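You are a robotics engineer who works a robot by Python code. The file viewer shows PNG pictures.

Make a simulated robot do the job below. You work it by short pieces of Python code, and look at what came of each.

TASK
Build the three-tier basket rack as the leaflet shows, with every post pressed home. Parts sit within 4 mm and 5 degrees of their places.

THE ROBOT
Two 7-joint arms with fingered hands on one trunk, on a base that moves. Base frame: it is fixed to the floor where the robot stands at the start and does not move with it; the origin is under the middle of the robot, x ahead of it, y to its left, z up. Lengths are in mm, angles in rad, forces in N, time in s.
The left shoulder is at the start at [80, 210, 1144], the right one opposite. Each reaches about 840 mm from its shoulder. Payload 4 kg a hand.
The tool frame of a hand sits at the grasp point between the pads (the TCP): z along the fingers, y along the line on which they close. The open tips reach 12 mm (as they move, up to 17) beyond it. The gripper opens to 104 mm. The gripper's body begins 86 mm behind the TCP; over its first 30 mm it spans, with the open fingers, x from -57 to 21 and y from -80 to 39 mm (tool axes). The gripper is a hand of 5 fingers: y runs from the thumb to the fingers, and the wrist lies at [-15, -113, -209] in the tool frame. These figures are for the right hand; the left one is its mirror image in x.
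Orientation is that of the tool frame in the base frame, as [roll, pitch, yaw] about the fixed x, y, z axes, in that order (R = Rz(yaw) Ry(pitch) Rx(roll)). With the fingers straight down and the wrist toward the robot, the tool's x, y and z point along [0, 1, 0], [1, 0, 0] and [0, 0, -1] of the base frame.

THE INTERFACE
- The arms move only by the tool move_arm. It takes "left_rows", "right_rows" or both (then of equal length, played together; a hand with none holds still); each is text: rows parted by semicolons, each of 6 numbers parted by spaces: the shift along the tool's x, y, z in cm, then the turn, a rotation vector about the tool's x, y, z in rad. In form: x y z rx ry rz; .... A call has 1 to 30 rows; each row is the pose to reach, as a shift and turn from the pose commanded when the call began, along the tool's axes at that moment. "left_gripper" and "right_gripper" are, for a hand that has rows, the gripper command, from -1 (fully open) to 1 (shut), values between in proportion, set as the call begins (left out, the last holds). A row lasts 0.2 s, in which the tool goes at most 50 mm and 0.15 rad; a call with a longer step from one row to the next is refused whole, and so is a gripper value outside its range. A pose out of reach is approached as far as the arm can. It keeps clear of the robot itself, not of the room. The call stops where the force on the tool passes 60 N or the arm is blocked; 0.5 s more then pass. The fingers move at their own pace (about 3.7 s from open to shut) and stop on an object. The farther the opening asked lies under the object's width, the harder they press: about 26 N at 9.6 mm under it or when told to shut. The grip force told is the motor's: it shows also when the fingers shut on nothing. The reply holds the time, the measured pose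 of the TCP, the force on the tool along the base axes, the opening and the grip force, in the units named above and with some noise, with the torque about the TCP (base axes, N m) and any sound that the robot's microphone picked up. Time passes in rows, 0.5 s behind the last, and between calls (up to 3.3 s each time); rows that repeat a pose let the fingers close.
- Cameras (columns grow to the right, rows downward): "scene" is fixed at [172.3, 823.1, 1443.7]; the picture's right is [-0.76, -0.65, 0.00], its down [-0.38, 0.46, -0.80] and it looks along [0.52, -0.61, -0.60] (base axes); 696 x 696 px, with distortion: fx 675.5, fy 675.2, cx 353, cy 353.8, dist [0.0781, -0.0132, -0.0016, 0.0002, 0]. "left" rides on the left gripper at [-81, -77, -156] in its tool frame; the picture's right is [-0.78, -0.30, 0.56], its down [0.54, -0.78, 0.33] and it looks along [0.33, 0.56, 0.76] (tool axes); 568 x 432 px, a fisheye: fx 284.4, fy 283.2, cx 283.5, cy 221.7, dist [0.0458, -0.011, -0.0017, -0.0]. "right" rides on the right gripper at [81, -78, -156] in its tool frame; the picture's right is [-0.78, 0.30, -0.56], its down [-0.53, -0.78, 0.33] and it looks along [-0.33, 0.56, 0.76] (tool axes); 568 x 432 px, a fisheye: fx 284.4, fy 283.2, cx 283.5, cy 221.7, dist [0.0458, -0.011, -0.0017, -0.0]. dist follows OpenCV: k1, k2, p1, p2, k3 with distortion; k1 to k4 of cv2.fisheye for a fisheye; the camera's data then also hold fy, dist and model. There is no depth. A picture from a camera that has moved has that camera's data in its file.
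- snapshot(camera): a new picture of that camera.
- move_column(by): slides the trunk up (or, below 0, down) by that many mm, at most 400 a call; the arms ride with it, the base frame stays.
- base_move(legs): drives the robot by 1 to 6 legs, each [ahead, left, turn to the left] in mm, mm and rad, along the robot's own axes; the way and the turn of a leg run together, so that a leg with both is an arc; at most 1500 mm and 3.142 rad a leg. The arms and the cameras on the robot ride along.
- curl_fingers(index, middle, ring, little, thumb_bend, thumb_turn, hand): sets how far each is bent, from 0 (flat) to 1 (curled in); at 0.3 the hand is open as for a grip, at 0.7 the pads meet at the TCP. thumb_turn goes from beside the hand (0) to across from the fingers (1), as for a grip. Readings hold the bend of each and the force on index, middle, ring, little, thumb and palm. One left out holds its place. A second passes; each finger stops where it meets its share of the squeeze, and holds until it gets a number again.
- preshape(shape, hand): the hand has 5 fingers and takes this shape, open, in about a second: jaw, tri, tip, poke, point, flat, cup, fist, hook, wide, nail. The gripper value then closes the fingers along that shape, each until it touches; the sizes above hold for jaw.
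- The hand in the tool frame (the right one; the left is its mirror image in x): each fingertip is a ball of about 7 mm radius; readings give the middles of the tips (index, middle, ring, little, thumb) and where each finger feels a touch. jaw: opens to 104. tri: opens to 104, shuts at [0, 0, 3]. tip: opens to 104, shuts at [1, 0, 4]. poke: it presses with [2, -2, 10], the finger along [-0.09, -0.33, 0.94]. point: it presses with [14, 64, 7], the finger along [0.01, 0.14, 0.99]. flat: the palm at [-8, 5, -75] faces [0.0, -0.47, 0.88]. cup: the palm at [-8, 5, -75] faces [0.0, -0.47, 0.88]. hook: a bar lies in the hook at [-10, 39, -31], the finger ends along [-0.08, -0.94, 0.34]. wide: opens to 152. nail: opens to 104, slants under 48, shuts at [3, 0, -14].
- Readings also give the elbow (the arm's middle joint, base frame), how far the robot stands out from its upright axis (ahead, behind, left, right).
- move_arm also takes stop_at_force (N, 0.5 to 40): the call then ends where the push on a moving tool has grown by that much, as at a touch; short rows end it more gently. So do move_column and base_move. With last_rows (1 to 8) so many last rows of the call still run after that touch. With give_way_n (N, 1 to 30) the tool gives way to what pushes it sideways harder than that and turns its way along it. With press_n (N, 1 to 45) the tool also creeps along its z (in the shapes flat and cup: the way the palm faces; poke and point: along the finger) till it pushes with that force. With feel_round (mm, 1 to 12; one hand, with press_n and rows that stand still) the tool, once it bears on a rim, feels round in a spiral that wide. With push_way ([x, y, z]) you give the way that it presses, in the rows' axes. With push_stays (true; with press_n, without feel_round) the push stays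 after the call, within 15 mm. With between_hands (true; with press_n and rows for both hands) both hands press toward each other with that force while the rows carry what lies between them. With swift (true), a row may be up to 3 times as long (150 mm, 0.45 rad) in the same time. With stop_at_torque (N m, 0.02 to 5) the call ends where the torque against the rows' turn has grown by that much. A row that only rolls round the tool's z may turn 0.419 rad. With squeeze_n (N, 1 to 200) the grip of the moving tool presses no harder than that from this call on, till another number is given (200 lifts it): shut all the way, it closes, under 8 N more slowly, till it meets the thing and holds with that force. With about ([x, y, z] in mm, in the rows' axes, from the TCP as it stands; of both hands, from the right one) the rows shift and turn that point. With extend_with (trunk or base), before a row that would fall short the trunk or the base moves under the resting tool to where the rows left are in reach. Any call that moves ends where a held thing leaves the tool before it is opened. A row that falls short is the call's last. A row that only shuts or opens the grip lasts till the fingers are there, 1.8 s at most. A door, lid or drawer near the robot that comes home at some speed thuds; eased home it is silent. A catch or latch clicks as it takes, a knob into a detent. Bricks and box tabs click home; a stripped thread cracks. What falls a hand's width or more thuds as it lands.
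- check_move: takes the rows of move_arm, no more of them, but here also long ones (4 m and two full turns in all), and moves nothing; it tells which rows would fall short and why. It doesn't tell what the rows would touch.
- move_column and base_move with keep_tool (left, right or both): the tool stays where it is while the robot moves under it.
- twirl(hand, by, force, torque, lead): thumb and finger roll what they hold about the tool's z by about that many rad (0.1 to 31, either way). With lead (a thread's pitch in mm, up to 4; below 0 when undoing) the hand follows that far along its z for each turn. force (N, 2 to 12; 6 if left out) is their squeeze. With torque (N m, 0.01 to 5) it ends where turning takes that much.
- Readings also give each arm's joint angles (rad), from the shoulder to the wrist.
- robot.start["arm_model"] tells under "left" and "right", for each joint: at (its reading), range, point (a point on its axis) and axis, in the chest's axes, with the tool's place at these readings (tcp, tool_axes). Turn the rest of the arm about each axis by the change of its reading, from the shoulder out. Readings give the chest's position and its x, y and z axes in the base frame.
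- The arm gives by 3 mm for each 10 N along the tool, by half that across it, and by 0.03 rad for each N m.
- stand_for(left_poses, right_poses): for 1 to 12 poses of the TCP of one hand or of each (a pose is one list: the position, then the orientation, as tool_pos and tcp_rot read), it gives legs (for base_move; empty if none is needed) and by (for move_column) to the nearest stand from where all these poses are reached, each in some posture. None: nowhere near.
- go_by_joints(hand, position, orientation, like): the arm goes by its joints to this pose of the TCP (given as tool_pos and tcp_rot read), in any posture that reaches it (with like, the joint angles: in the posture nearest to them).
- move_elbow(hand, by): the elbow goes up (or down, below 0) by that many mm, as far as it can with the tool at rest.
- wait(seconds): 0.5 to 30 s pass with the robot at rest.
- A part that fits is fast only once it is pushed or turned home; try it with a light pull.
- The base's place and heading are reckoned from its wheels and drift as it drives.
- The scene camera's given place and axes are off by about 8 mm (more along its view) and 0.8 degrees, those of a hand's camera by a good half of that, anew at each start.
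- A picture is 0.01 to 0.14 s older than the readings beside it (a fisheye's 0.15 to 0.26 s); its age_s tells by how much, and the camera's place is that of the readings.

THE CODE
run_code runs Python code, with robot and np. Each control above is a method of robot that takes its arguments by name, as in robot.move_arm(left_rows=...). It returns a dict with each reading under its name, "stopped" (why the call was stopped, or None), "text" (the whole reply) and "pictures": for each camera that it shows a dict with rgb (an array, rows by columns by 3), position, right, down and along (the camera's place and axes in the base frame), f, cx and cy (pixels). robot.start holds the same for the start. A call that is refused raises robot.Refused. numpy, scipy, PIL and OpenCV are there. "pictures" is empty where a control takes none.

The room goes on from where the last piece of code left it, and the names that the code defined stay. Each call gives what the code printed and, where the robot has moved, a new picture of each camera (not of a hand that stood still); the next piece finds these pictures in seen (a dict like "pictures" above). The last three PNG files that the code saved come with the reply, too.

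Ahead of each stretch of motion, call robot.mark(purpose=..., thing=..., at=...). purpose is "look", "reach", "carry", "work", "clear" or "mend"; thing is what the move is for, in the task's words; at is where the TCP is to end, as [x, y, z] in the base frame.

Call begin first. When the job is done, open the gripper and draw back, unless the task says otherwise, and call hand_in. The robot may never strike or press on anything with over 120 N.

Request:
begin()

```text
The code runs in /workdir/runs/start0.
time: 0.0
left_tool_pos: [379.6, 442.9, 1037.5]
left_tcp_rot: [-3.14, 0.0, 1.572]
left_force: [0.7, -0.5, 0.6]
left_moment: [-0.05, -0.02, 0.02]
left_width: 103.6
left_gripper_force: 0.0
left_shape: jaw
left_bend: [0.3, 0.3, 0.3, 0.3, 0.3, 0.97]
left_finger forces: [0.1, 0.1, 0.0, 0.1, 0.0, 0.1]
left_fingertips: [[-5.9, 57.2, 2.8], [11.6, 59.2, 3.6], [28.5, 59.6, -0.2], [42.7, 57.6, -19.3], [-0.3, -59.8, 2.5]]
left_joint angles: [1.321, 1.044, -0.469, 1.868, 1.082, -2.012, -0.072]
left_elbow: [133.9, 454.8, 977.9]
right_tool_pos: [425.7, 53.1, 1081.6]
right_tcp_rot: [-3.14, 0.002, 1.57]
right_force: [-0.4, -0.1, 0.5]
right_moment: [0.0, 0.01, 0.01]
right_width: 103.5
right_gripper_force: 0.0
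right_shape: jaw
right_bend: [0.3, 0.3, 0.3, 0.3, 0.3, 0.97]
right_finger forces: [0.0, 0.1, 0.1, 0.1, 0.0, 0.0]
right_fingertips: [[6.1, 58.3, 3.3], [-10.9, 58.4, 4.1], [-27.6, 58.8, -0.3], [-43.3, 57.5, -19.2], [-0.4, -58.3, 1.4]]
right_joint angles: [-1.173, 1.204, 0.431, 1.693, -1.044, -2.012, 0.035]
right_elbow: [179.2, 47.2, 1018.7]
trunk travel left (down, up): [-519.0, 321.0]
robot x, y, heading: [0.6, -0.5, 0.001]
stands out: [501.0, 270.0, 527.0, 292.0]
chest position: [2.1, 2.1, 1144.1]
chest axes: [[1.0, 0.0, -0.0019], [0.0, 1.0, -0.002], [0.0019, 0.002, 1.0]]
at 0 s; pictures: scene, right, left
```

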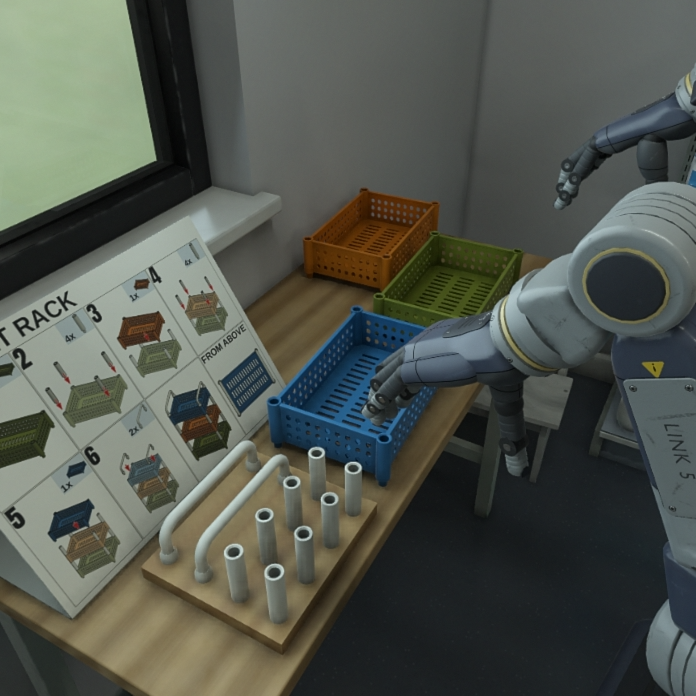

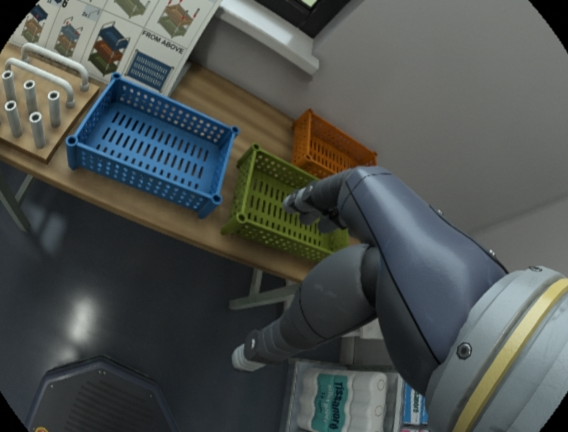

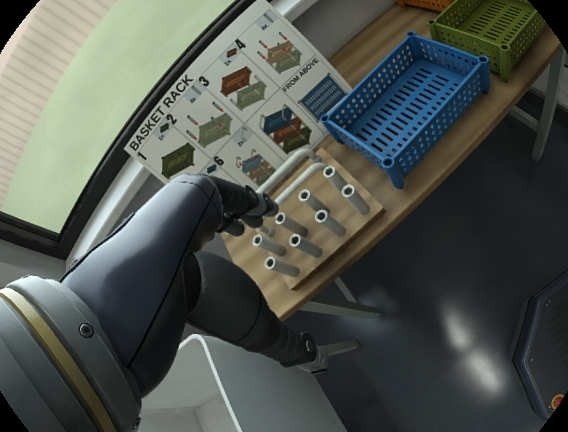

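```python
import cv2, numpy as np
from PIL import Image
print(robot.start.keys())
for k,v in robot.start['pictures'].items():
    print(k,{a:(b if a!='rgb' else b.shape) for a,b in v.items()})
print(robot.start['arm_model'])
P0=robot.start['pictures']
def crop(p,box,s=4,name='c.png',gain=1.0):
    im=p['rgb'] if isinstance(p,dict) else p
    x0,y0,x1,y1=box
    c=im[y0:y1,x0:x1]
    c=cv2.resize(c,None,fx=s,fy=s,interpolation=cv2.INTER_CUBIC)
    c=np.clip(c.astype(float)*gain,0,255).astype(np.uint8)
    Image.fromarray(c).save(name)
    return c
crop(P0['scene'],(0,210,300,620),3,'a.png',1.3)
crop(P0['left'],(110,0,370,200),4,'b.png',1.2)
import os; print(os.getcwd())
```

```text
dict_keys(['stopped', 'text', 'time', 'left_tool_pos', 'left_tcp_rot', 'left_force', 'left_moment', 'left_width', 'left_gripper_force', 'left_shape', 'left_bend', 'left_finger forces', 'left_fingertips', 'left_joint angles', 'left_elbow', 'right_tool_pos', 'right_tcp_rot', 'right_force', 'right_moment', 'right_width', 'right_gripper_force', 'right_shape', 'right_bend', 'right_finger forces', 'right_fingertips', 'right_joint angles', 'right_elbow', 'trunk travel left (down, up)', 'robot x, y, heading', 'stands out', 'chest position', 'chest axes', 'pictures', 'arm_model'])
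scene {'position': array([ 172.3,  823.1, 1443.7]), 'right': array([-0.7638, -0.6455,  0.    ]), 'down': array([-0.3847,  0.4552, -0.803 ]), 'along': array([ 0.5183, -0.6133, -0.596 ]), 'f': 675.5, 'cx': 353.0, 'cy': 353.8, 'fy': 675.2, 'dist': array([ 0.0781, -0.0132, -0.0016,  0.0002,  0.    ]), 'model': 'radial', 'age_s': 0.023, 'rgb': (696, 696, 3)}
right {'position': array([ 345.6,  135.9, 1235.7]), 'right': array([ 0.2976, -0.7761,  0.5559]), 'down': array([-0.7775, -0.535 , -0.3306]), 'along': array([ 0.554 , -0.3339, -0.7626]), 'f': 284.4, 'cx': 283.5, 'cy': 221.7, 'fy': 283.2, 'dist': array([ 0.0458, -0.011 , -0.0017, -0.    ]), 'model': 'fisheye', 'age_s': 0.214, 'rgb': (432, 568, 3)}
left {'position': array([ 301.8,  362.4, 1194. ]), 'right': array([-0.2967, -0.7768, -0.5554]), 'down': array([-0.778 ,  0.5339, -0.3312]), 'along': array([ 0.5538,  0.3338, -0.7628]), 'f': 284.4, 'cx': 283.5, 'cy': 221.7, 'fy': 283.2, 'dist': array([ 0.0458, -0.011 , -0.0017, -0.    ]), 'model': 'fisheye', 'age_s': 0.185, 'rgb': (432, 568, 3)}
{'left': {'at': [1.32069, 1.04301, -0.46914, 1.86785, 1.08141, -2.01306, -0.07208], 'range': [[-1.8675, 1.8675], [-1.15192, 2.16421], [-2.56563, 2.56563], [0.03491, 2.56563], [-2.86234, 2.86234], [-2.00713, 2.00713], [-3.00197, 3.00197]], 'point': [[77.7, 207.6, 70.7], [77.9, 207.7, 0.7], [97.2, 283.1, -44.5], [131.4, 452.7, -165.3], [168.3, 440.7, -75.2], [262.3, 453.5, 105.4], [304.6, 453.6, 49.5]], 'axis': [[-0.0019, -0.002, 1.0], [0.9689, -0.2476, 0.0013], [-0.2148, -0.838, 0.5016], [0.8085, -0.4407, -0.39], [-0.461, -0.0624, -0.8852], [0.0572, -0.9975, 0.0406], [-0.6031, -0.0021, 0.7977]], 'slides': [False, False, False, False, False, False, False], 'tcp': [376.1, 439.1, -103.7], 'tool_axes': [[0.0003, 1.0, 0.0029], [1.0, -0.0003, 0.0016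], [0.0016, 0.0029, -1.0]]}, 'right': {'at': [-1.17251, 1.20498, 0.43145, 1.69349, -1.04301, -2.01271, 0.03491], 'range': [[-1.8675, 1.8675], [-1.15192, 2.16421], [-2.56563, 2.56563], [0.03491, 2.56563], [-2.86234, 2.86234], [-2.00713, 2.00713], [-3.00197, 3.00197]], 'point': [[77.7, -212.4, 69.8], [77.9, -212.3, -0.2], [110.5, -134.8, -32.2], [176.5, 43.4, -123.8], [212.4, 28.8, -33.7], [306.6, 34.7, 147.2], [348.8, 34.9, 91.4]], 'axis': [[0.0019, 0.002, -1.0], [0.9217, -0.3879, 0.0009], [0.3629, 0.8614, -0.3553], [0.78, -0.4894, -0.39], [0.4616, 0.0291, 0.8866], [0.0278, -0.9994, 0.0183], [0.604, 0.0022, -0.797]], 'slides': [False, False, False, False, False, False, False], 'tcp': [420.6, 50.3, -61.7], 'tool_axes': [[0.0, 1.0, 0.0027], [1.0, 0.0, 0.0028], [0.0028, 0.0027, -1.0]]}}
/workdir/runs/start0
at 0 s; pictures: a.png, b.png
```

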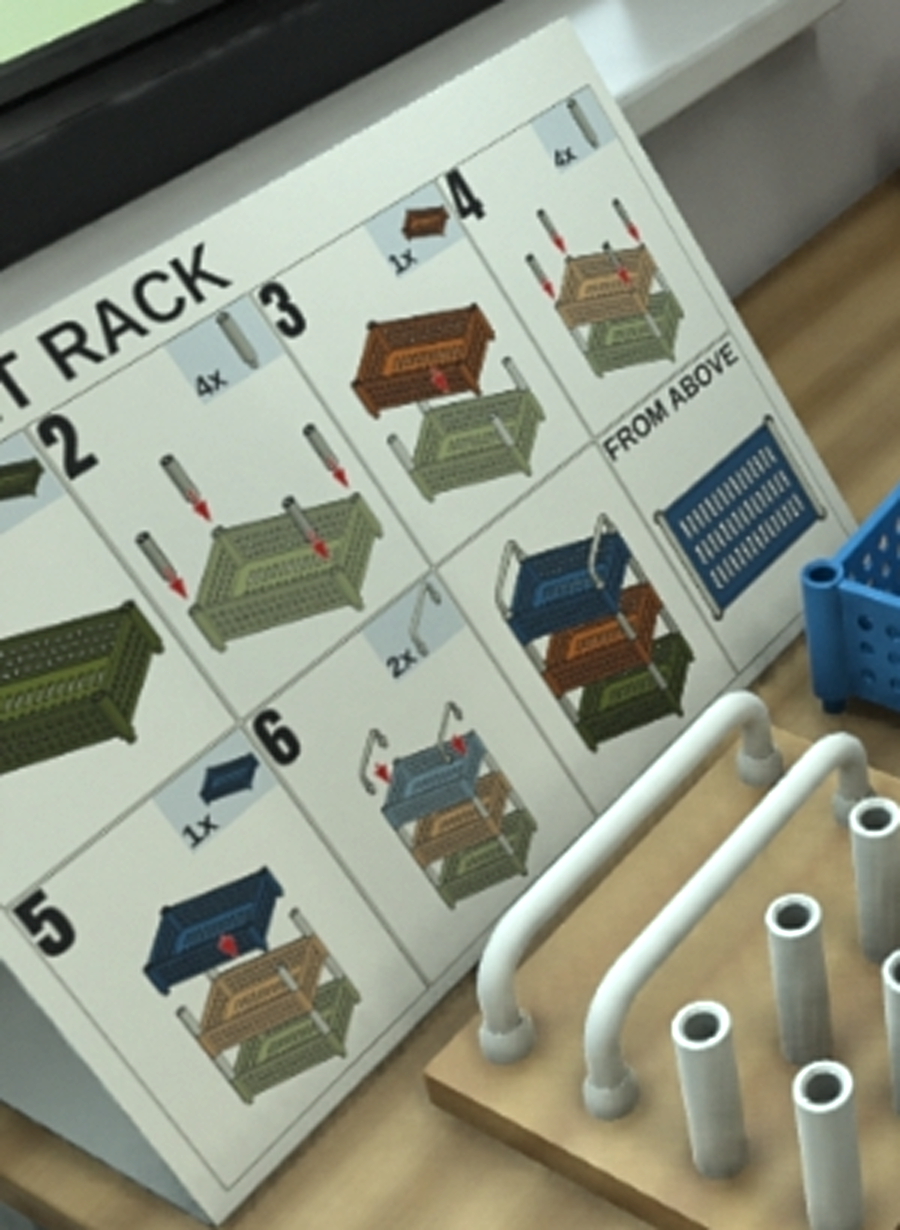

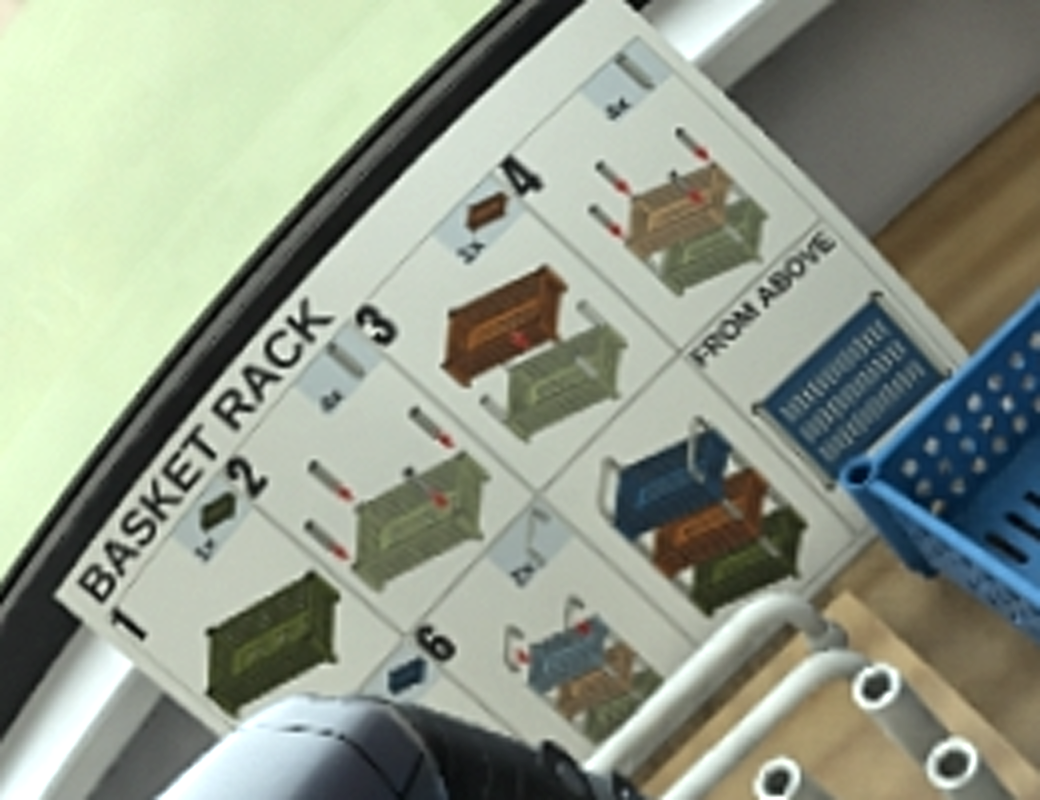

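```python
def snap(cam,n=4):
    ims=[];ps=[]
    for i in range(n):
        r=robot.snapshot(camera=cam)
        p=r['pictures'][cam]; ims.append(p['rgb'].astype(float)); ps.append(p)
    q=dict(ps[-1]); q['rgb']=np.clip(np.mean(ims,0)+.5,0,255).astype(np.uint8)
    for k in ['position','right','down','along']:
        q[k]=np.mean([p[k] for p in ps],0)
    return q,r
S0,r=snap('scene'); print(r['text'])
L0,r=snap('left'); R0,r=snap('right')
print(L0['position'],L0['along'],R0['position'],r['time'])
crop(S0,(130,420,400,660),4,'a.png',1.2)
crop(S0,(255,170,535,500),3,'b.png',1.4)
crop(R0,(0,30,400,290),3,'c.png',1.3)
```

```text
taken
Traceback (most recent call last):
  File "code2", line 13, in <module>
    print(L0['position'],L0['along'],R0['position'],r['time'])
                                                    ~^^^^^^^^
KeyError: 'time'
at 0 s; pictures: none, as the robot has not moved
```

```python
print(r.keys())
print(L0['position'],L0['along'],R0['position'])
crop(S0,(130,420,400,660),4,'a.png',1.2)
crop(S0,(255,170,535,500),3,'b.png',1.4)
crop(R0,(0,30,400,290),3,'c.png',1.3)
```

```text
dict_keys(['stopped', 'text', 'taken', 'pictures'])
[ 301.8  362.4 1194. ] [ 0.5538  0.3338 -0.7628] [ 345.6  135.9 1235.7]
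at 0 s; pictures: a.png, b.png, c.png
```

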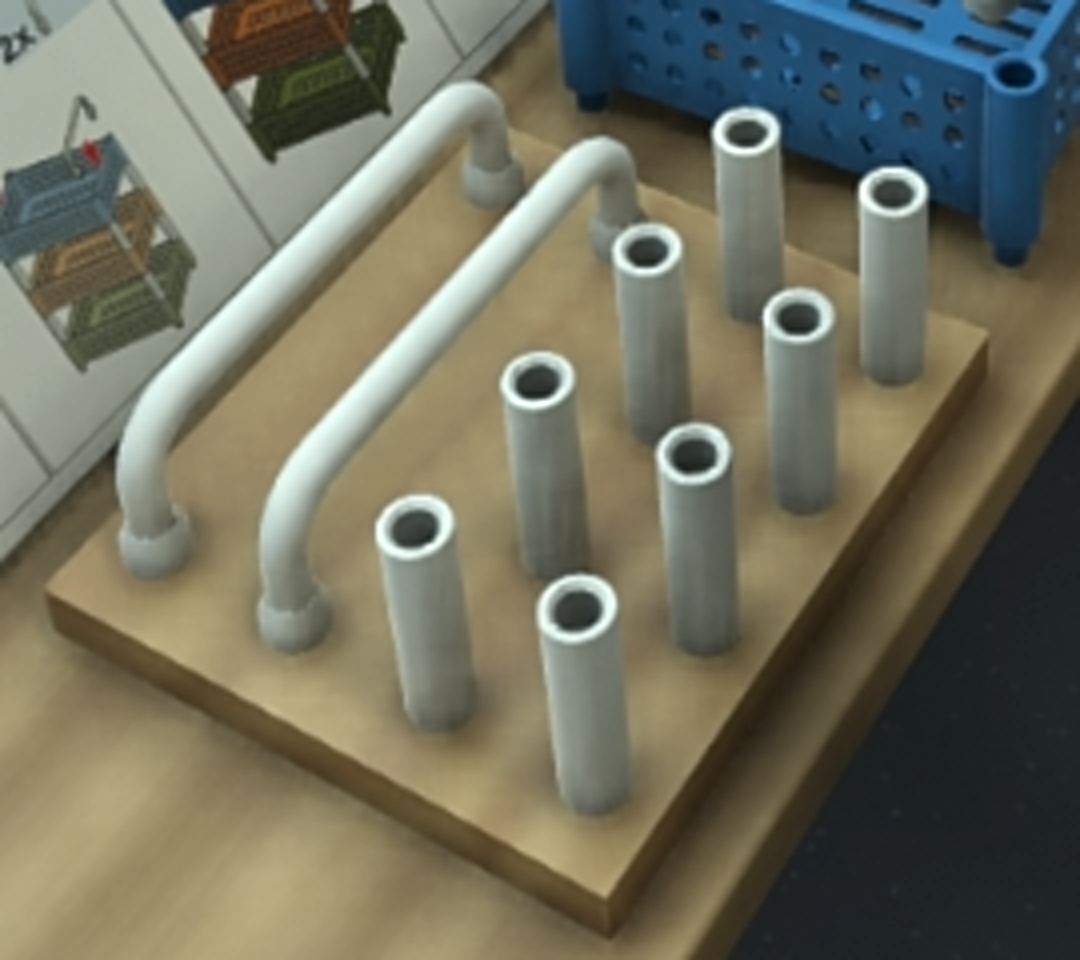

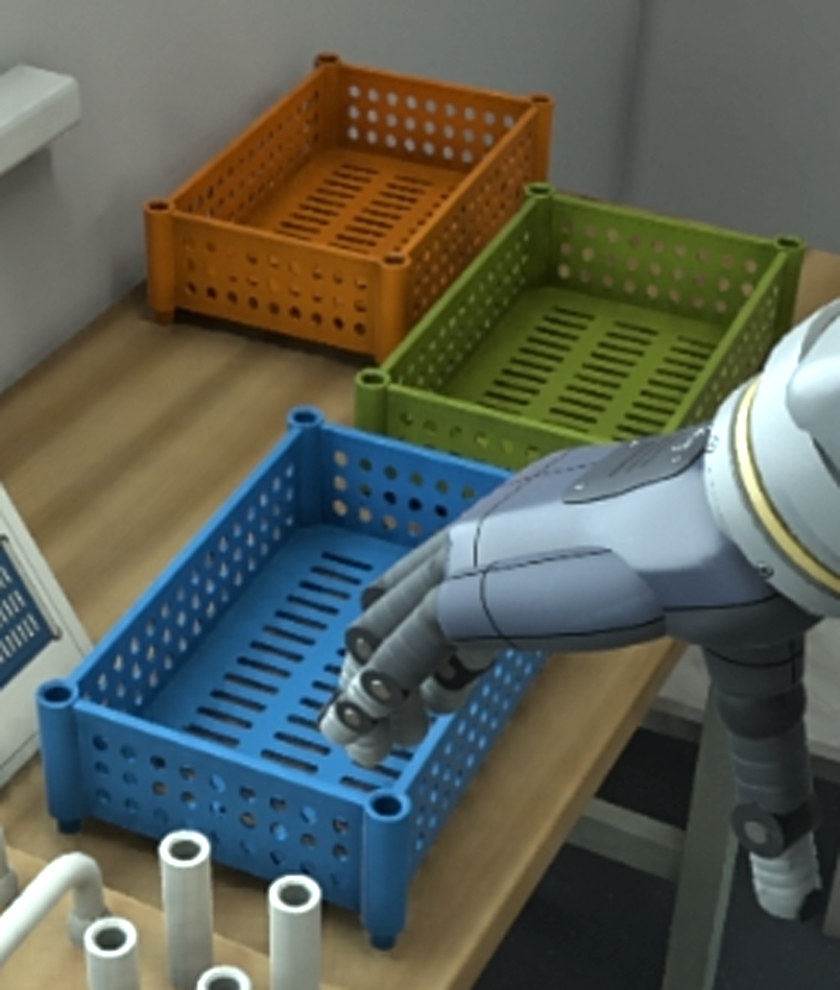

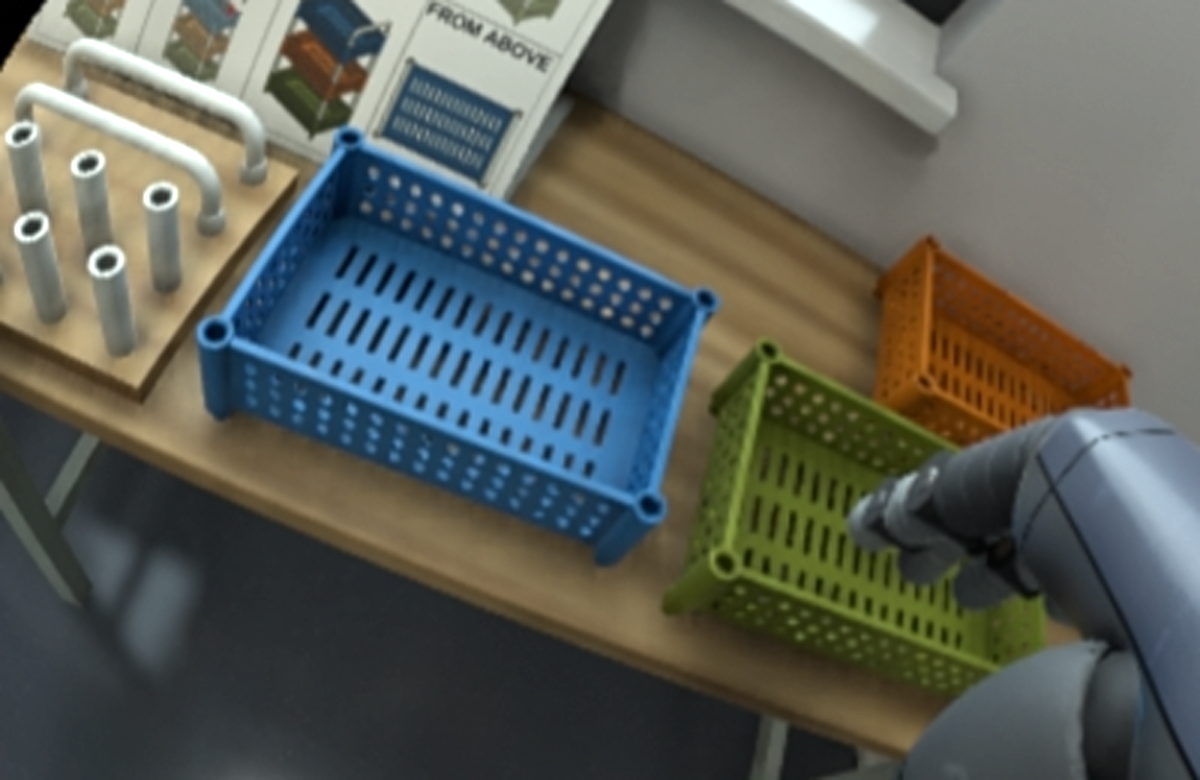

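```python
from scipy.spatial.transform import Rotation as Rot
from scipy.optimize import least_squares
def camR(p):
    M=np.array([p['right'],p['down'],p['along']],float).T
    U,_,Vt=np.linalg.svd(M); return U@Vt
def Kof(p): return np.array([[p['f'],0,p['cx']],[0,p['fy'],p['cy']],[0,0,1.]])
def proj_c(p,Xc):
    Xc=np.atleast_2d(Xc).astype(float); d=p['dist']
    if p['model']=='fisheye':
        r=np.hypot(Xc[:,0],Xc[:,1])+1e-12; th=np.arctan2(r,Xc[:,2])
        td=th*(1+d[0]*th**2+d[1]*th**4+d[2]*th**6+d[3]*th**8)
        x=td*Xc[:,0]/r;y=td*Xc[:,1]/r
    else:
        a=Xc[:,0]/Xc[:,2];b=Xc[:,1]/Xc[:,2];r2=a*a+b*b
        k=1+d[0]*r2+d[1]*r2**2+d[4]*r2**3
        x=a*k+2*d[2]*a*b+d[3]*(r2+2*a*a); y=b*k+d[2]*(r2+2*b*b)+2*d[3]*a*b
    return np.c_[p['f']*x+p['cx'],p['fy']*y+p['cy']]
def proj(p,X):
    X=np.atleast_2d(X); return proj_c(p,(X-p['position'])@camR(p))
def ray_c(p,uv):
    uv=np.array(uv,float).reshape(-1,1,2)
    if p['model']=='fisheye':
        x=(uv[:,0,0]-p['cx'])/p['f'];y=(uv[:,0,1]-p['cy'])/p['fy'];td=np.hypot(x,y)+1e-12;th=td.copy();d=p['dist']
        for i in range(20): th=td/(1+d[0]*th**2+d[1]*th**4+d[2]*th**6+d[3]*th**8)
        return np.c_[np.sin(th)*x/td,np.sin(th)*y/td,np.cos(th)]
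    n=cv2.undistortPoints(uv,Kof(p),np.array(p['dist'],float)).reshape(-1,2)
    v=np.c_[n,np.ones(len(n))]; return v/np.linalg.norm(v,axis=1)[:,None]
def ray(p,uv): return ray_c(p,uv)@camR(p).T
def onz(p,uv,z):
    d=ray(p,uv); t=(z-p['position'][2])/d[:,2]; return p['position']+d*t[:,None]
def tri(obs):
    A=np.zeros((3,3));b=np.zeros(3)
    for p,uv in obs:
        d=ray(p,uv)[0];M=np.eye(3)-np.outer(d,d);A+=M;b+=M@p['position']
    X=np.linalg.solve(A,b)
    return X,[np.round(proj(p,X)[0]-uv,1) for p,uv in obs]
def tiles(lst,name,h=12,s=10,cols=4,gain=1.3,marks=None):
    # lst: (pic,uv,label)
    ts=[]
    for j,(p,uv,lab) in enumerate(lst):
        im=p['rgb'];n=2*h*s
        M=np.array([[s,0,n/2-0.5-s*uv[0]],[0,s,n/2-0.5-s*uv[1]]],float)
        t=cv2.warpAffine(im,M,(n,n),flags=cv2.INTER_CUBIC)
        t=np.clip(t*float(gain),0,255).astype(np.uint8)
        c=n//2
        cv2.drawMarker(t,(c,c),(255,0,0),cv2.MARKER_CROSS,10,1)
        cv2.putText(t,lab,(3,14),0,0.45,(255,255,0),1)
        t[0]=255;t[:,0]=255
        ts.append(t)
    while len(ts)%cols: ts.append(np.zeros_like(ts[0]))
    G=np.vstack([np.hstack(ts[i:i+cols]) for i in range(0,len(ts),cols)])
    Image.fromarray(G).save(name)
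np.set_printoptions(precision=2,suppress=True,linewidth=160)
crop(L0,(220,130,410,300),5,'a.png',1.2)
crop(L0,(300,0,568,200),4,'b.png',1.3)
```

```text
at 0 s; pictures: a.png, b.png
```

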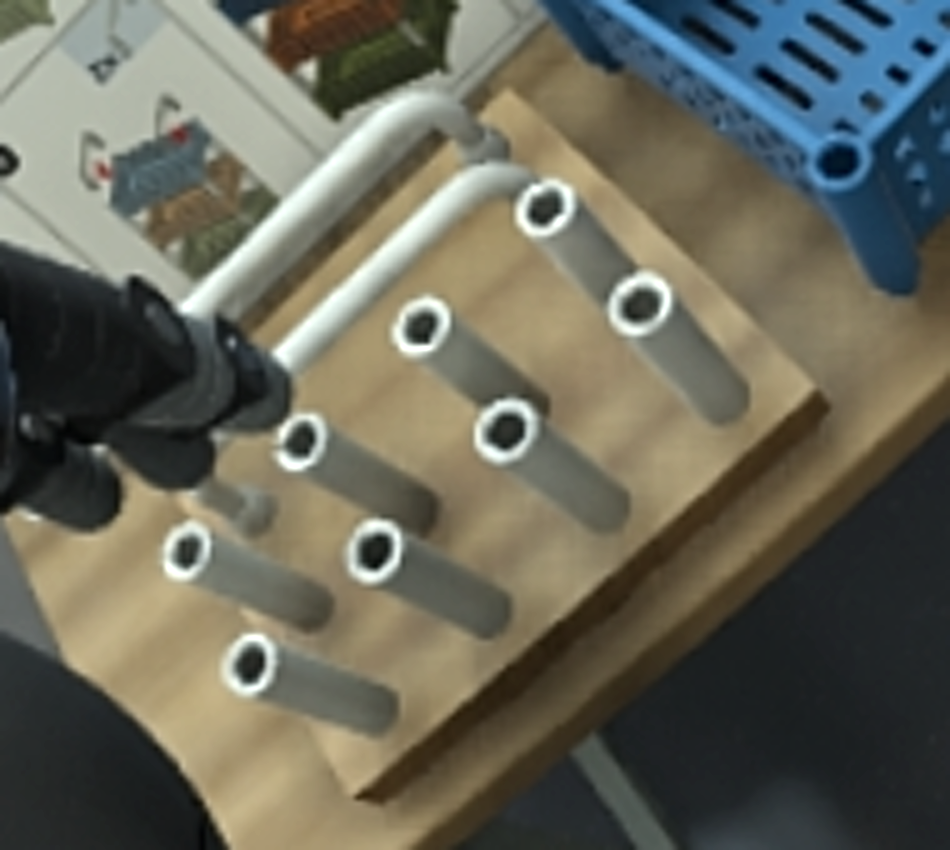

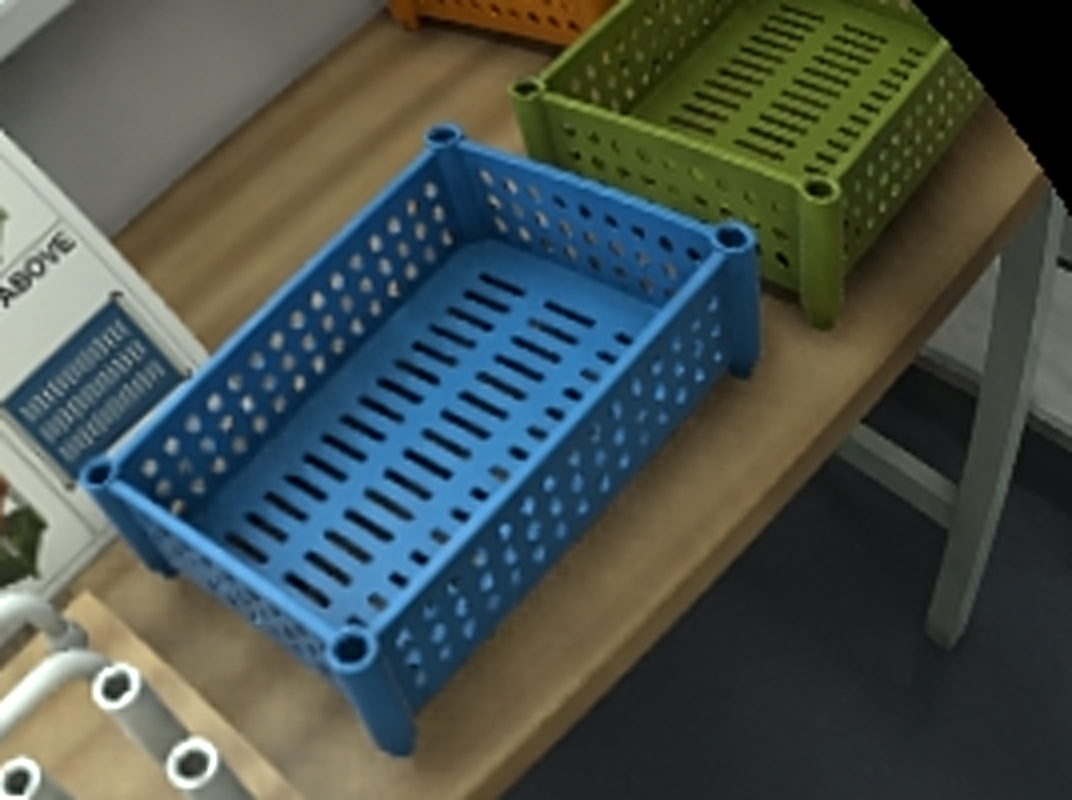

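```python
def uc(box,s,u,v): return np.array([box[0]+(u+.5)/s-.5,box[1]+(v+.5)/s-.5])
obs0={'S':{},'L':{},'R':{}}
b=(130,420)
for n,uv in dict(pF0=(746,131),pN0=(893,191),pF1=(647,249),pN1=(798,315),pF2=(537,379),pN2=(694,453),pF3=(415,526),pN3=(577,607),bNL=(1016,73),wNR=(988,332),wNL=(608,899),wFL=(45,592)).items(): obs0['S'][n]=uc(b,4,*uv)
b=(255,170)
for n,uv in dict(bFL=(57,692),bFR=(305,416),gFL=(373,378),gFR=(539,190),gNR=(789,243),oFL=(159,206),oFR=(327,59),oNR=(541,100),oNL=(394,260)).items(): obs0['S'][n]=uc(b,3,*uv)
b=(0,30)
for n,uv in dict(pF0=(160,196),pN0=(106,263),pF1=(88,163),pN1=(31,227),pF2=(22,134),bNL=(215,331),bFL=(348,137),bFR=(706,299),bNR=(650,506),gFL=(767,350),gNL=(725,562),oFL=(931,243),oNL=(926,383),oFR=(1124,372),wNR=(138,387),wFR=(298,169)).items(): obs0['R'][n]=uc(b,3,*uv)
b=(220,130)
for n,uv in dict(pF0=(546,208),pN0=(641,303),pF1=(422,326),pN1=(507,430),pF2=(301,441),pN2=(375,551),pF3=(187,550),pN3=(250,664),bNL=(838,160),wNR=(817,388),wNL=(357,795),wFR=(507,88)).items(): obs0['L'][n]=uc(b,5,*uv)
b=(300,0)
for n,uv in dict(bFL=(100,472),bFR=(443,134),bNR=(733,237),gFL=(527,88),gNL=(820,188)).items(): obs0['L'][n]=uc(b,4,*uv)
PC={'S':S0,'L':L0,'R':R0}
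names=sorted(set(n for c in obs0 for n in obs0[c]))
for n in names:
    o=[(PC[c],obs0[c][n]) for c in 'SLR' if n in obs0[c]]
    if len(o)>1: print(n,*tri(o))
for c in 'SLR':
    tiles([(PC[c],obs0[c][n],c+n) for n in sorted(obs0[c])],c+'.png',h=12,s=8,cols=6)
```

```text
bFL [689.53 367.32 851.23] [array([3.6, 5.5]), array([-0.5, -0.8]), array([ 2.3, -3.2])]
bFR [747.01 128.95 853.45] [array([2.4, 5.8]), array([ 0.2, -1.5]), array([ 2.2, -3.4])]
bNL [535.14 328.81 852.87] [array([3. , 3.9]), array([ 0.5, -1.2]), array([ 1.2, -3.4])]
bNR [593.59  90.66 846.9 ] [array([1.2, 1. ]), array([ 0.5, -1.4])]
gFL [741.06  78.48 854.99] [array([2.3, 6. ]), array([ 0.2, -1.7]), array([ 2.2, -3.5])]
gNL [589.81  39.6  847.38] [array([1.1, 0.9]), array([ 0.4, -1.4])]
oFL [969.5    5.07 853.56] [array([2.1, 5.7]), array([ 3.2, -3. ])]
oFR [1029.8  -232.1   853.72] [array([1.7, 6.2]), array([ 3.4, -2.8])]
oNL [814.05 -34.28 856.01] [array([2.4, 4.9]), array([ 3. , -3.3])]
pF0 [574.63 408.52 861.95] [array([3.7, 4.7]), array([-0.2, -1. ]), array([ 1.7, -3.2])]
pF1 [565.4  460.27 860.97] [array([3.8, 4.5]), array([-0.4, -0.8]), array([ 1.7, -3. ])]
pF2 [555.95 512.34 860.14] [array([4. , 4.6]), array([-0.4, -0.6]), array([ 1.8, -2.9])]
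pF3 [549.57 564.84 859.16] [array([1.9, 2.8]), array([-1.1, -1.8])]
pN0 [525.85 398.33 862.18] [array([3.7, 4.1]), array([ 0.2, -0.8]), array([ 1.6, -3.6])]
pN1 [516.25 450.36 861.4 ] [array([4. , 4.1]), array([-0.3, -0.7]), array([ 1.7, -3.1])]
pN2 [509.42 502.67 860.85] [array([2. , 2.6]), array([-1.2, -2. ])]
pN3 [500.05 555.02 859.68] [array([2. , 2.5]), array([-1.1, -1.8])]
wFR [691.02 407.53 788.38] [array([0.9, 0.7]), array([ 0.3, -1. ])]
wNL [476.42 574.72 782.54] [array([1.4, 1.6]), array([-0.7, -1. ])]
wNR [510.75 371.14 789.59] [array([3.1, 3.3]), array([ 0.4, -0.8]), array([ 1., -3.])]
at 0 s; pictures: S.png, L.png, R.png
```

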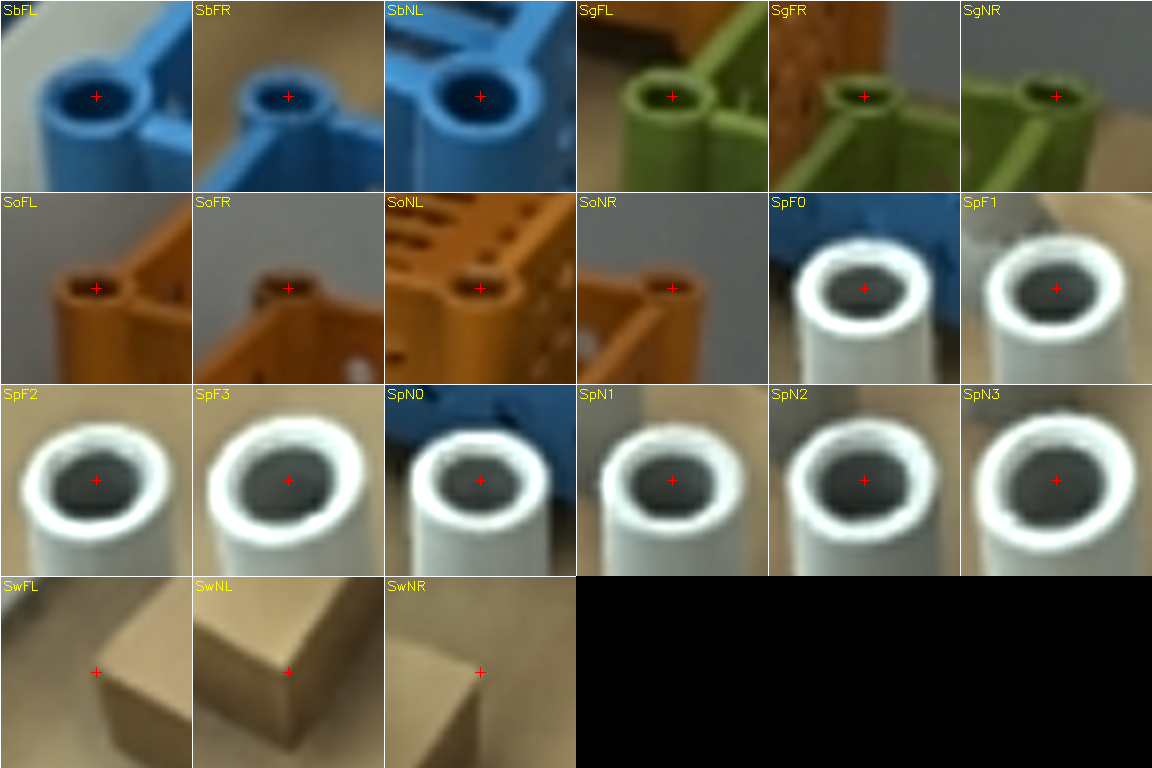

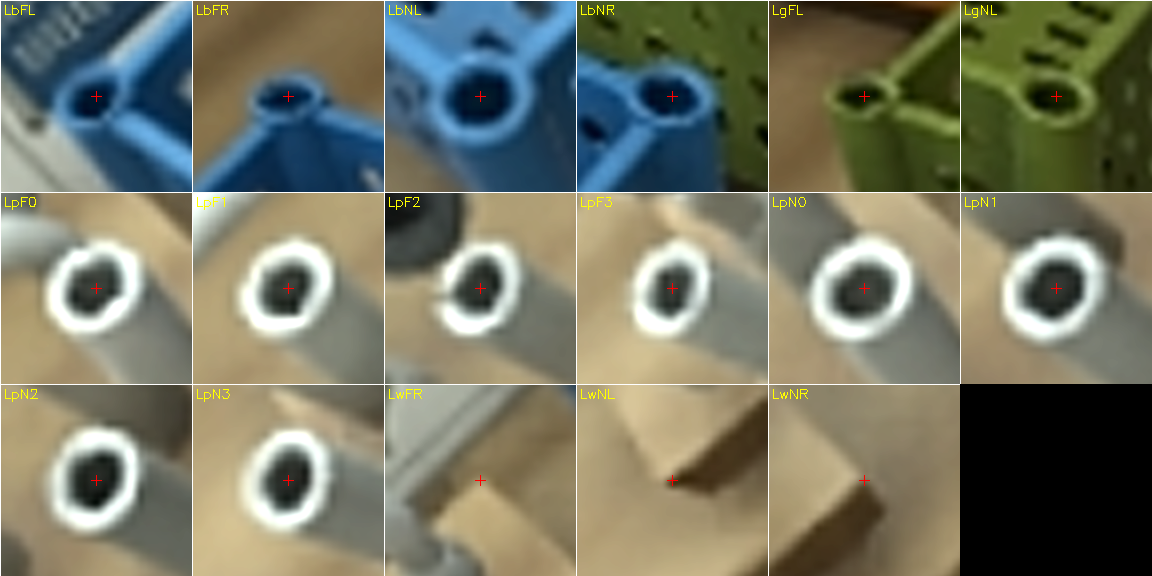

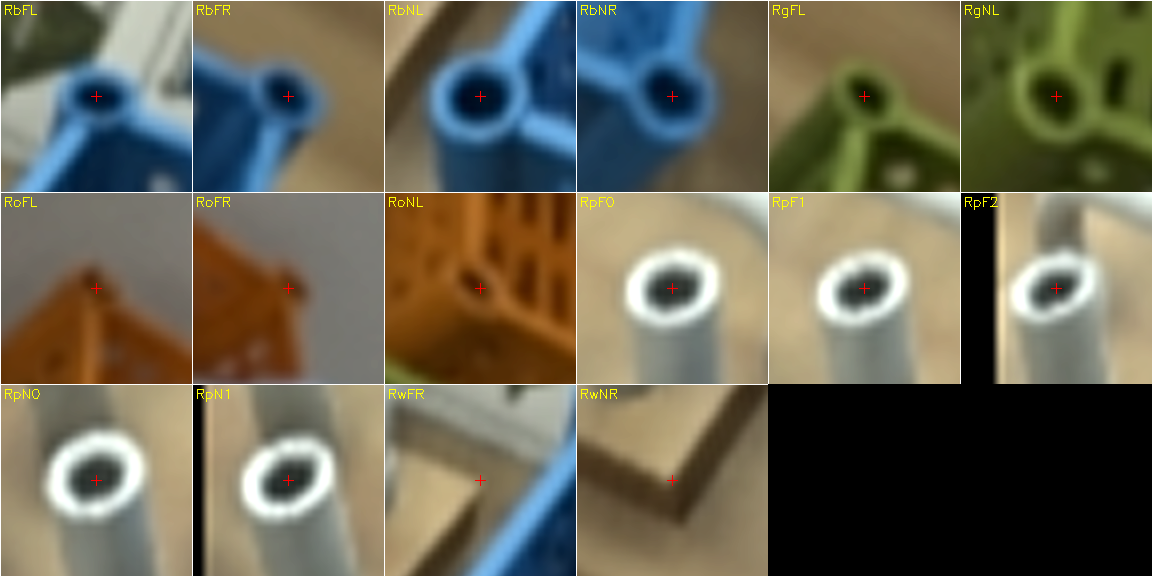

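```python
CAL={'S':np.zeros(6),'L':np.zeros(6),'R':np.zeros(6)}
def corr(p,c):
    q=dict(p);R=camR(p);q['position']=p['position']+R@c[:3];R2=R@Rot.from_rotvec(c[3:]).as_matrix()
    q['right'],q['down'],q['along']=R2.T; return q
SG={'FL':(1,1),'FR':(1,-1),'NL':(-1,1),'NR':(-1,-1)}
def Rz(a): return Rot.from_euler('z',a).as_matrix()
def world(x):
    W={};w,l,zb=x[0:3]
    for i,bn in enumerate('bgo'):
        cx,cy,a=x[3+3*i:6+3*i]
        for k,(sx,sy) in SG.items(): W[bn+k]=np.array([cx,cy,zb])+Rz(a)@[sx*w/2,sy*l/2,0]
    px,py,a,dx,dy,zp=x[12:18]
    for j in range(4):
        for i,k in enumerate('NF'): W['p%s%d'%(k,j)]=np.array([px,py,zp])+Rz(a)@[i*dx,j*dy,0]
    cx,cy,ww,wl,zw=x[18:23]
    for k,(sx,sy) in SG.items(): W['w'+k]=np.array([cx,cy,zw])+Rz(a)@[sx*ww/2,sy*wl/2,0]
    return W
x0=np.r_[159,245,852, 641,229,.24, 694,-60,.24, 922,-133,.24, 526,398,.18,50,53,861, 583,491,184,206,787]
def res(v):
    W=world(v[:23]);r=[]
    for i,c in enumerate('SLR'):
        cc=v[23+6*i:29+6*i];q=corr(PC[c],cc)
        for n,uv in obs0[c].items():
            sg=0.8 if n[0]=='w' or (c=='R' and n[0]=='o') else 0.3
            r+=list((proj(q,W[n])[0]-uv)/sg)
        k=1 if c=='S' else .55
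        r+=list(cc[:3]/(np.array([5,5,8])*k))+list(cc[3:]/(0.009*k))
    return np.array(r)
s=least_squares(res,np.r_[x0,np.zeros(18)],x_scale='jac')
cov=np.linalg.inv(s.jac.T@s.jac);sd=np.sqrt(np.diag(cov))
np.set_printoptions(precision=3)
print(s.cost,len(s.fun));print(s.x[:23]);print(sd[:23]);print(s.x[23:].reshape(3,6));print(sd[23:].reshape(3,6))
W=world(s.x[:23]);xw=s.x[:23].copy()
for i,c in enumerate('SLR'): CAL[c]=s.x[23+6*i:29+6*i]
for n in W: print(n,W[n].round(1))
print(s.fun.round(1))
```

```text
15.938059362421162 126
[ 160.608  250.527  842.648  647.297  227.26     0.243  703.128  -68.49     0.239  933.919 -141.517    0.254  529.348  400.58     0.193   50.328   53.514
  853.37   587.739  493.9    190.469  209.902  777.793]
[1.66  2.542 4.814 4.226 2.409 0.003 4.948 4.446 0.004 7.207 5.335 0.004 3.244 2.348 0.003 0.558 0.553 4.706 3.85  2.991 2.276 2.325 5.503]
[[ 1.534  8.29   7.84  -0.004 -0.002  0.   ]
 [-0.958  0.438 -1.363 -0.002  0.002  0.001]
 [ 2.173 -0.937 -0.853  0.003  0.007  0.001]]
[[3.42  2.883 5.81  0.002 0.003 0.003]
 [2.111 2.074 2.688 0.003 0.003 0.003]
 [2.396 2.149 2.855 0.003 0.003 0.003]]
bFL [695.1 368.2 842.6]
bFR [755.4 125.  842.6]
bNL [539.2 329.5 842.6]
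bNR [599.5  86.4 842.6]
gFL [751.5  72.2 842.6]
gFR [ 810.8 -171.2  842.6]
gNL [595.4  34.2 842.6]
gNR [ 654.8 -209.2  842.6]
oFL [980.2  -0.1 842.6]
oFR [1043.1 -242.6  842.6]
oNL [824.7 -40.5 842.6]
oNR [ 887.7 -282.9  842.6]
pN0 [529.3 400.6 853.4]
pF0 [578.7 410.2 853.4]
pN1 [519.1 453.1 853.4]
pF1 [568.5 462.8 853.4]
pN2 [508.8 505.6 853.4]
pF2 [558.2 515.3 853.4]
pN3 [498.5 558.1 853.4]
pF3 [547.9 567.8 853.4]
wFL [661.1 615.2 777.8]
wFR [701.3 409.2 777.8]
wNL [474.1 578.6 777.8]
wNR [514.4 372.6 777.8]
[-0.1 -0.2 -0.1  0.1 -0.2 -0.1  0.5  0.2  0.   0.5  0.2  0.1 -0.3 -0.4  0.5  0.4 -0.1 -0.7 -0.   0.6 -0.4 -0.4 -0.3 -1.  -0.1  0.2  0.3  0.2 -0.3  0.5 -0.1
  0.  -0.2 -0.  -0.   0.3  1.  -0.3 -0.9 -0.6  0.3  0.1  0.3  1.7  1.  -0.5 -0.2  0.   0.1 -0.7 -0.3  0.6  0.  -0.3 -0.7 -0.3  0.4 -0.1 -0.1 -0.3  0.2  0.3
  0.4  0.   0.5  0.4  0.2 -0.  -0.8  0.7  0.5  0.2 -0.7  0.4  0.5  0.3 -0.3 -0.6  0.1 -0.1  0.1  0.1 -0.3  0.2 -0.3 -0.4  0.5  0.1  0.8  0.2  0.3 -1.3 -0.5
  0.5  0.3 -0.1 -1.   0.2 -0.4  0.5  1.1 -0.1 -0.2 -0.  -0.3 -0.4  1.3 -0.2 -0.7  0.6 -0.1 -0.2 -0.9 -0.5  0.4 -0.6 -0.2  0.4 -0.1  1.2  0.8 -0.3 -0.2  0.5
  1.5  0.3]
at 0 s; pictures: none, as the robot has not moved
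```

```python
Sc,Lc,Rc=[corr(PC[c],CAL[c]) for c in 'SLR']
np.set_printoptions(precision=1)
a=lambda u,v:uc((130,420),4,u,v); l5=lambda u,v:uc((220,130),5,u,v); r3=lambda u,v:uc((0,30),3,u,v); l4=lambda u,v:uc((300,0),4,u,v); s3=lambda u,v:uc((255,170),3,u,v)
print('board bottom',tri([(Sc,a(988,372)),(Lc,l5(829,406)),(Rc,r3(141,403))]))
print('board bottom NL',tri([(Sc,a(609,938)),(Lc,l5(382,803))]))
print('peg bottom bNL',onz(Sc,[a(1011,258)],760), onz(Sc,[a(1011,258)],755))
print('table edge',onz(Sc,[(290,693),(378,552),(480,392)],760))
print('table edge R',onz(Rc,[r3(0,372),r3(500,600),r3(880,745)],760))
print('table back',onz(Rc,[r3(580,97),r3(870,265)],760), onz(Sc,[s3(5,395),s3(140,282)],760))
print('table right end',onz(Sc,[s3(835,252),s3(570,192)],760))
print('handle feet',onz(Sc,[a(156,553),a(294,626),a(494,190),a(622,245)],778))
print('leaflet',onz(Sc,[(73,617),(250,437)],760), onz(Rc,[r3(500,195)],760))
print('leaflet top',tri([(Sc,(189,217)),(Lc,(263,-1))]))
print('sill',tri([(Sc,(280,196)),(Rc,r3(957,92))]))
# post diameter
for n,w in (('pN3',79/4),('pN0',69/4),('bNL',66/4)):
    d=(W[n]-Sc['position'])@Sc['along']; print(n,w*d/675)
crop(R0,(0,300,250,432),4,'a.png',2.0);crop(L0,(420,230,568,432),4,'b.png',2.0);crop(S0,(400,340,696,696),3,'c.png',2.0)
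```

```text
board bottom (array([514.4, 372.8, 760.7]), [array([-0.4, -0.3]), array([0.3, 0.2]), array([-0.1, -0. ])])
board bottom NL (array([475. , 578.7, 758.3]), [array([-0., -0.]), array([0., 0.])])
peg bottom bNL [[537.9 330.5 760. ]] [[540.6 326.8 755. ]]
table edge [[440.  601.8 760. ]
 [476.  417.5 760. ]
 [539.9  85.6 760. ]]
table edge R [[ 476.2  462.3  760. ]
 [ 539.6  126.4  760. ]
 [ 590.8 -144.9  760. ]]
table back [[ 955.7  319.2  760. ]
 [1012.1   17.6  760. ]] [[ 993.7  128.6  760. ]
 [1028.   -27.2  760. ]]
table right end [[ 692.  -362.   760. ]
 [ 881.3 -321.9  760. ]]
handle feet [[646.5 588.  778. ]
 [597.4 578.5 778. ]
 [676.6 430.  778. ]
 [627.3 420.1 778. ]]
leaflet [[677.1 692.6 760. ]
 [736.9 382.1 760. ]] [[804.5 298.  760. ]]
leaflet top (array([ 901.4,  310.1, 1019.4]), [array([-0. ,  1.8]), array([-0.4, -1.1])])
sill (array([967.5,  75.8, 963.1]), [array([-0.8, -4.2]), array([-2.4,  1.8])])
pN3 19.799685054983293
pN0 20.158012795757838
bNL 20.62343889108593
at 0 s; pictures: a.png, b.png, c.png
```

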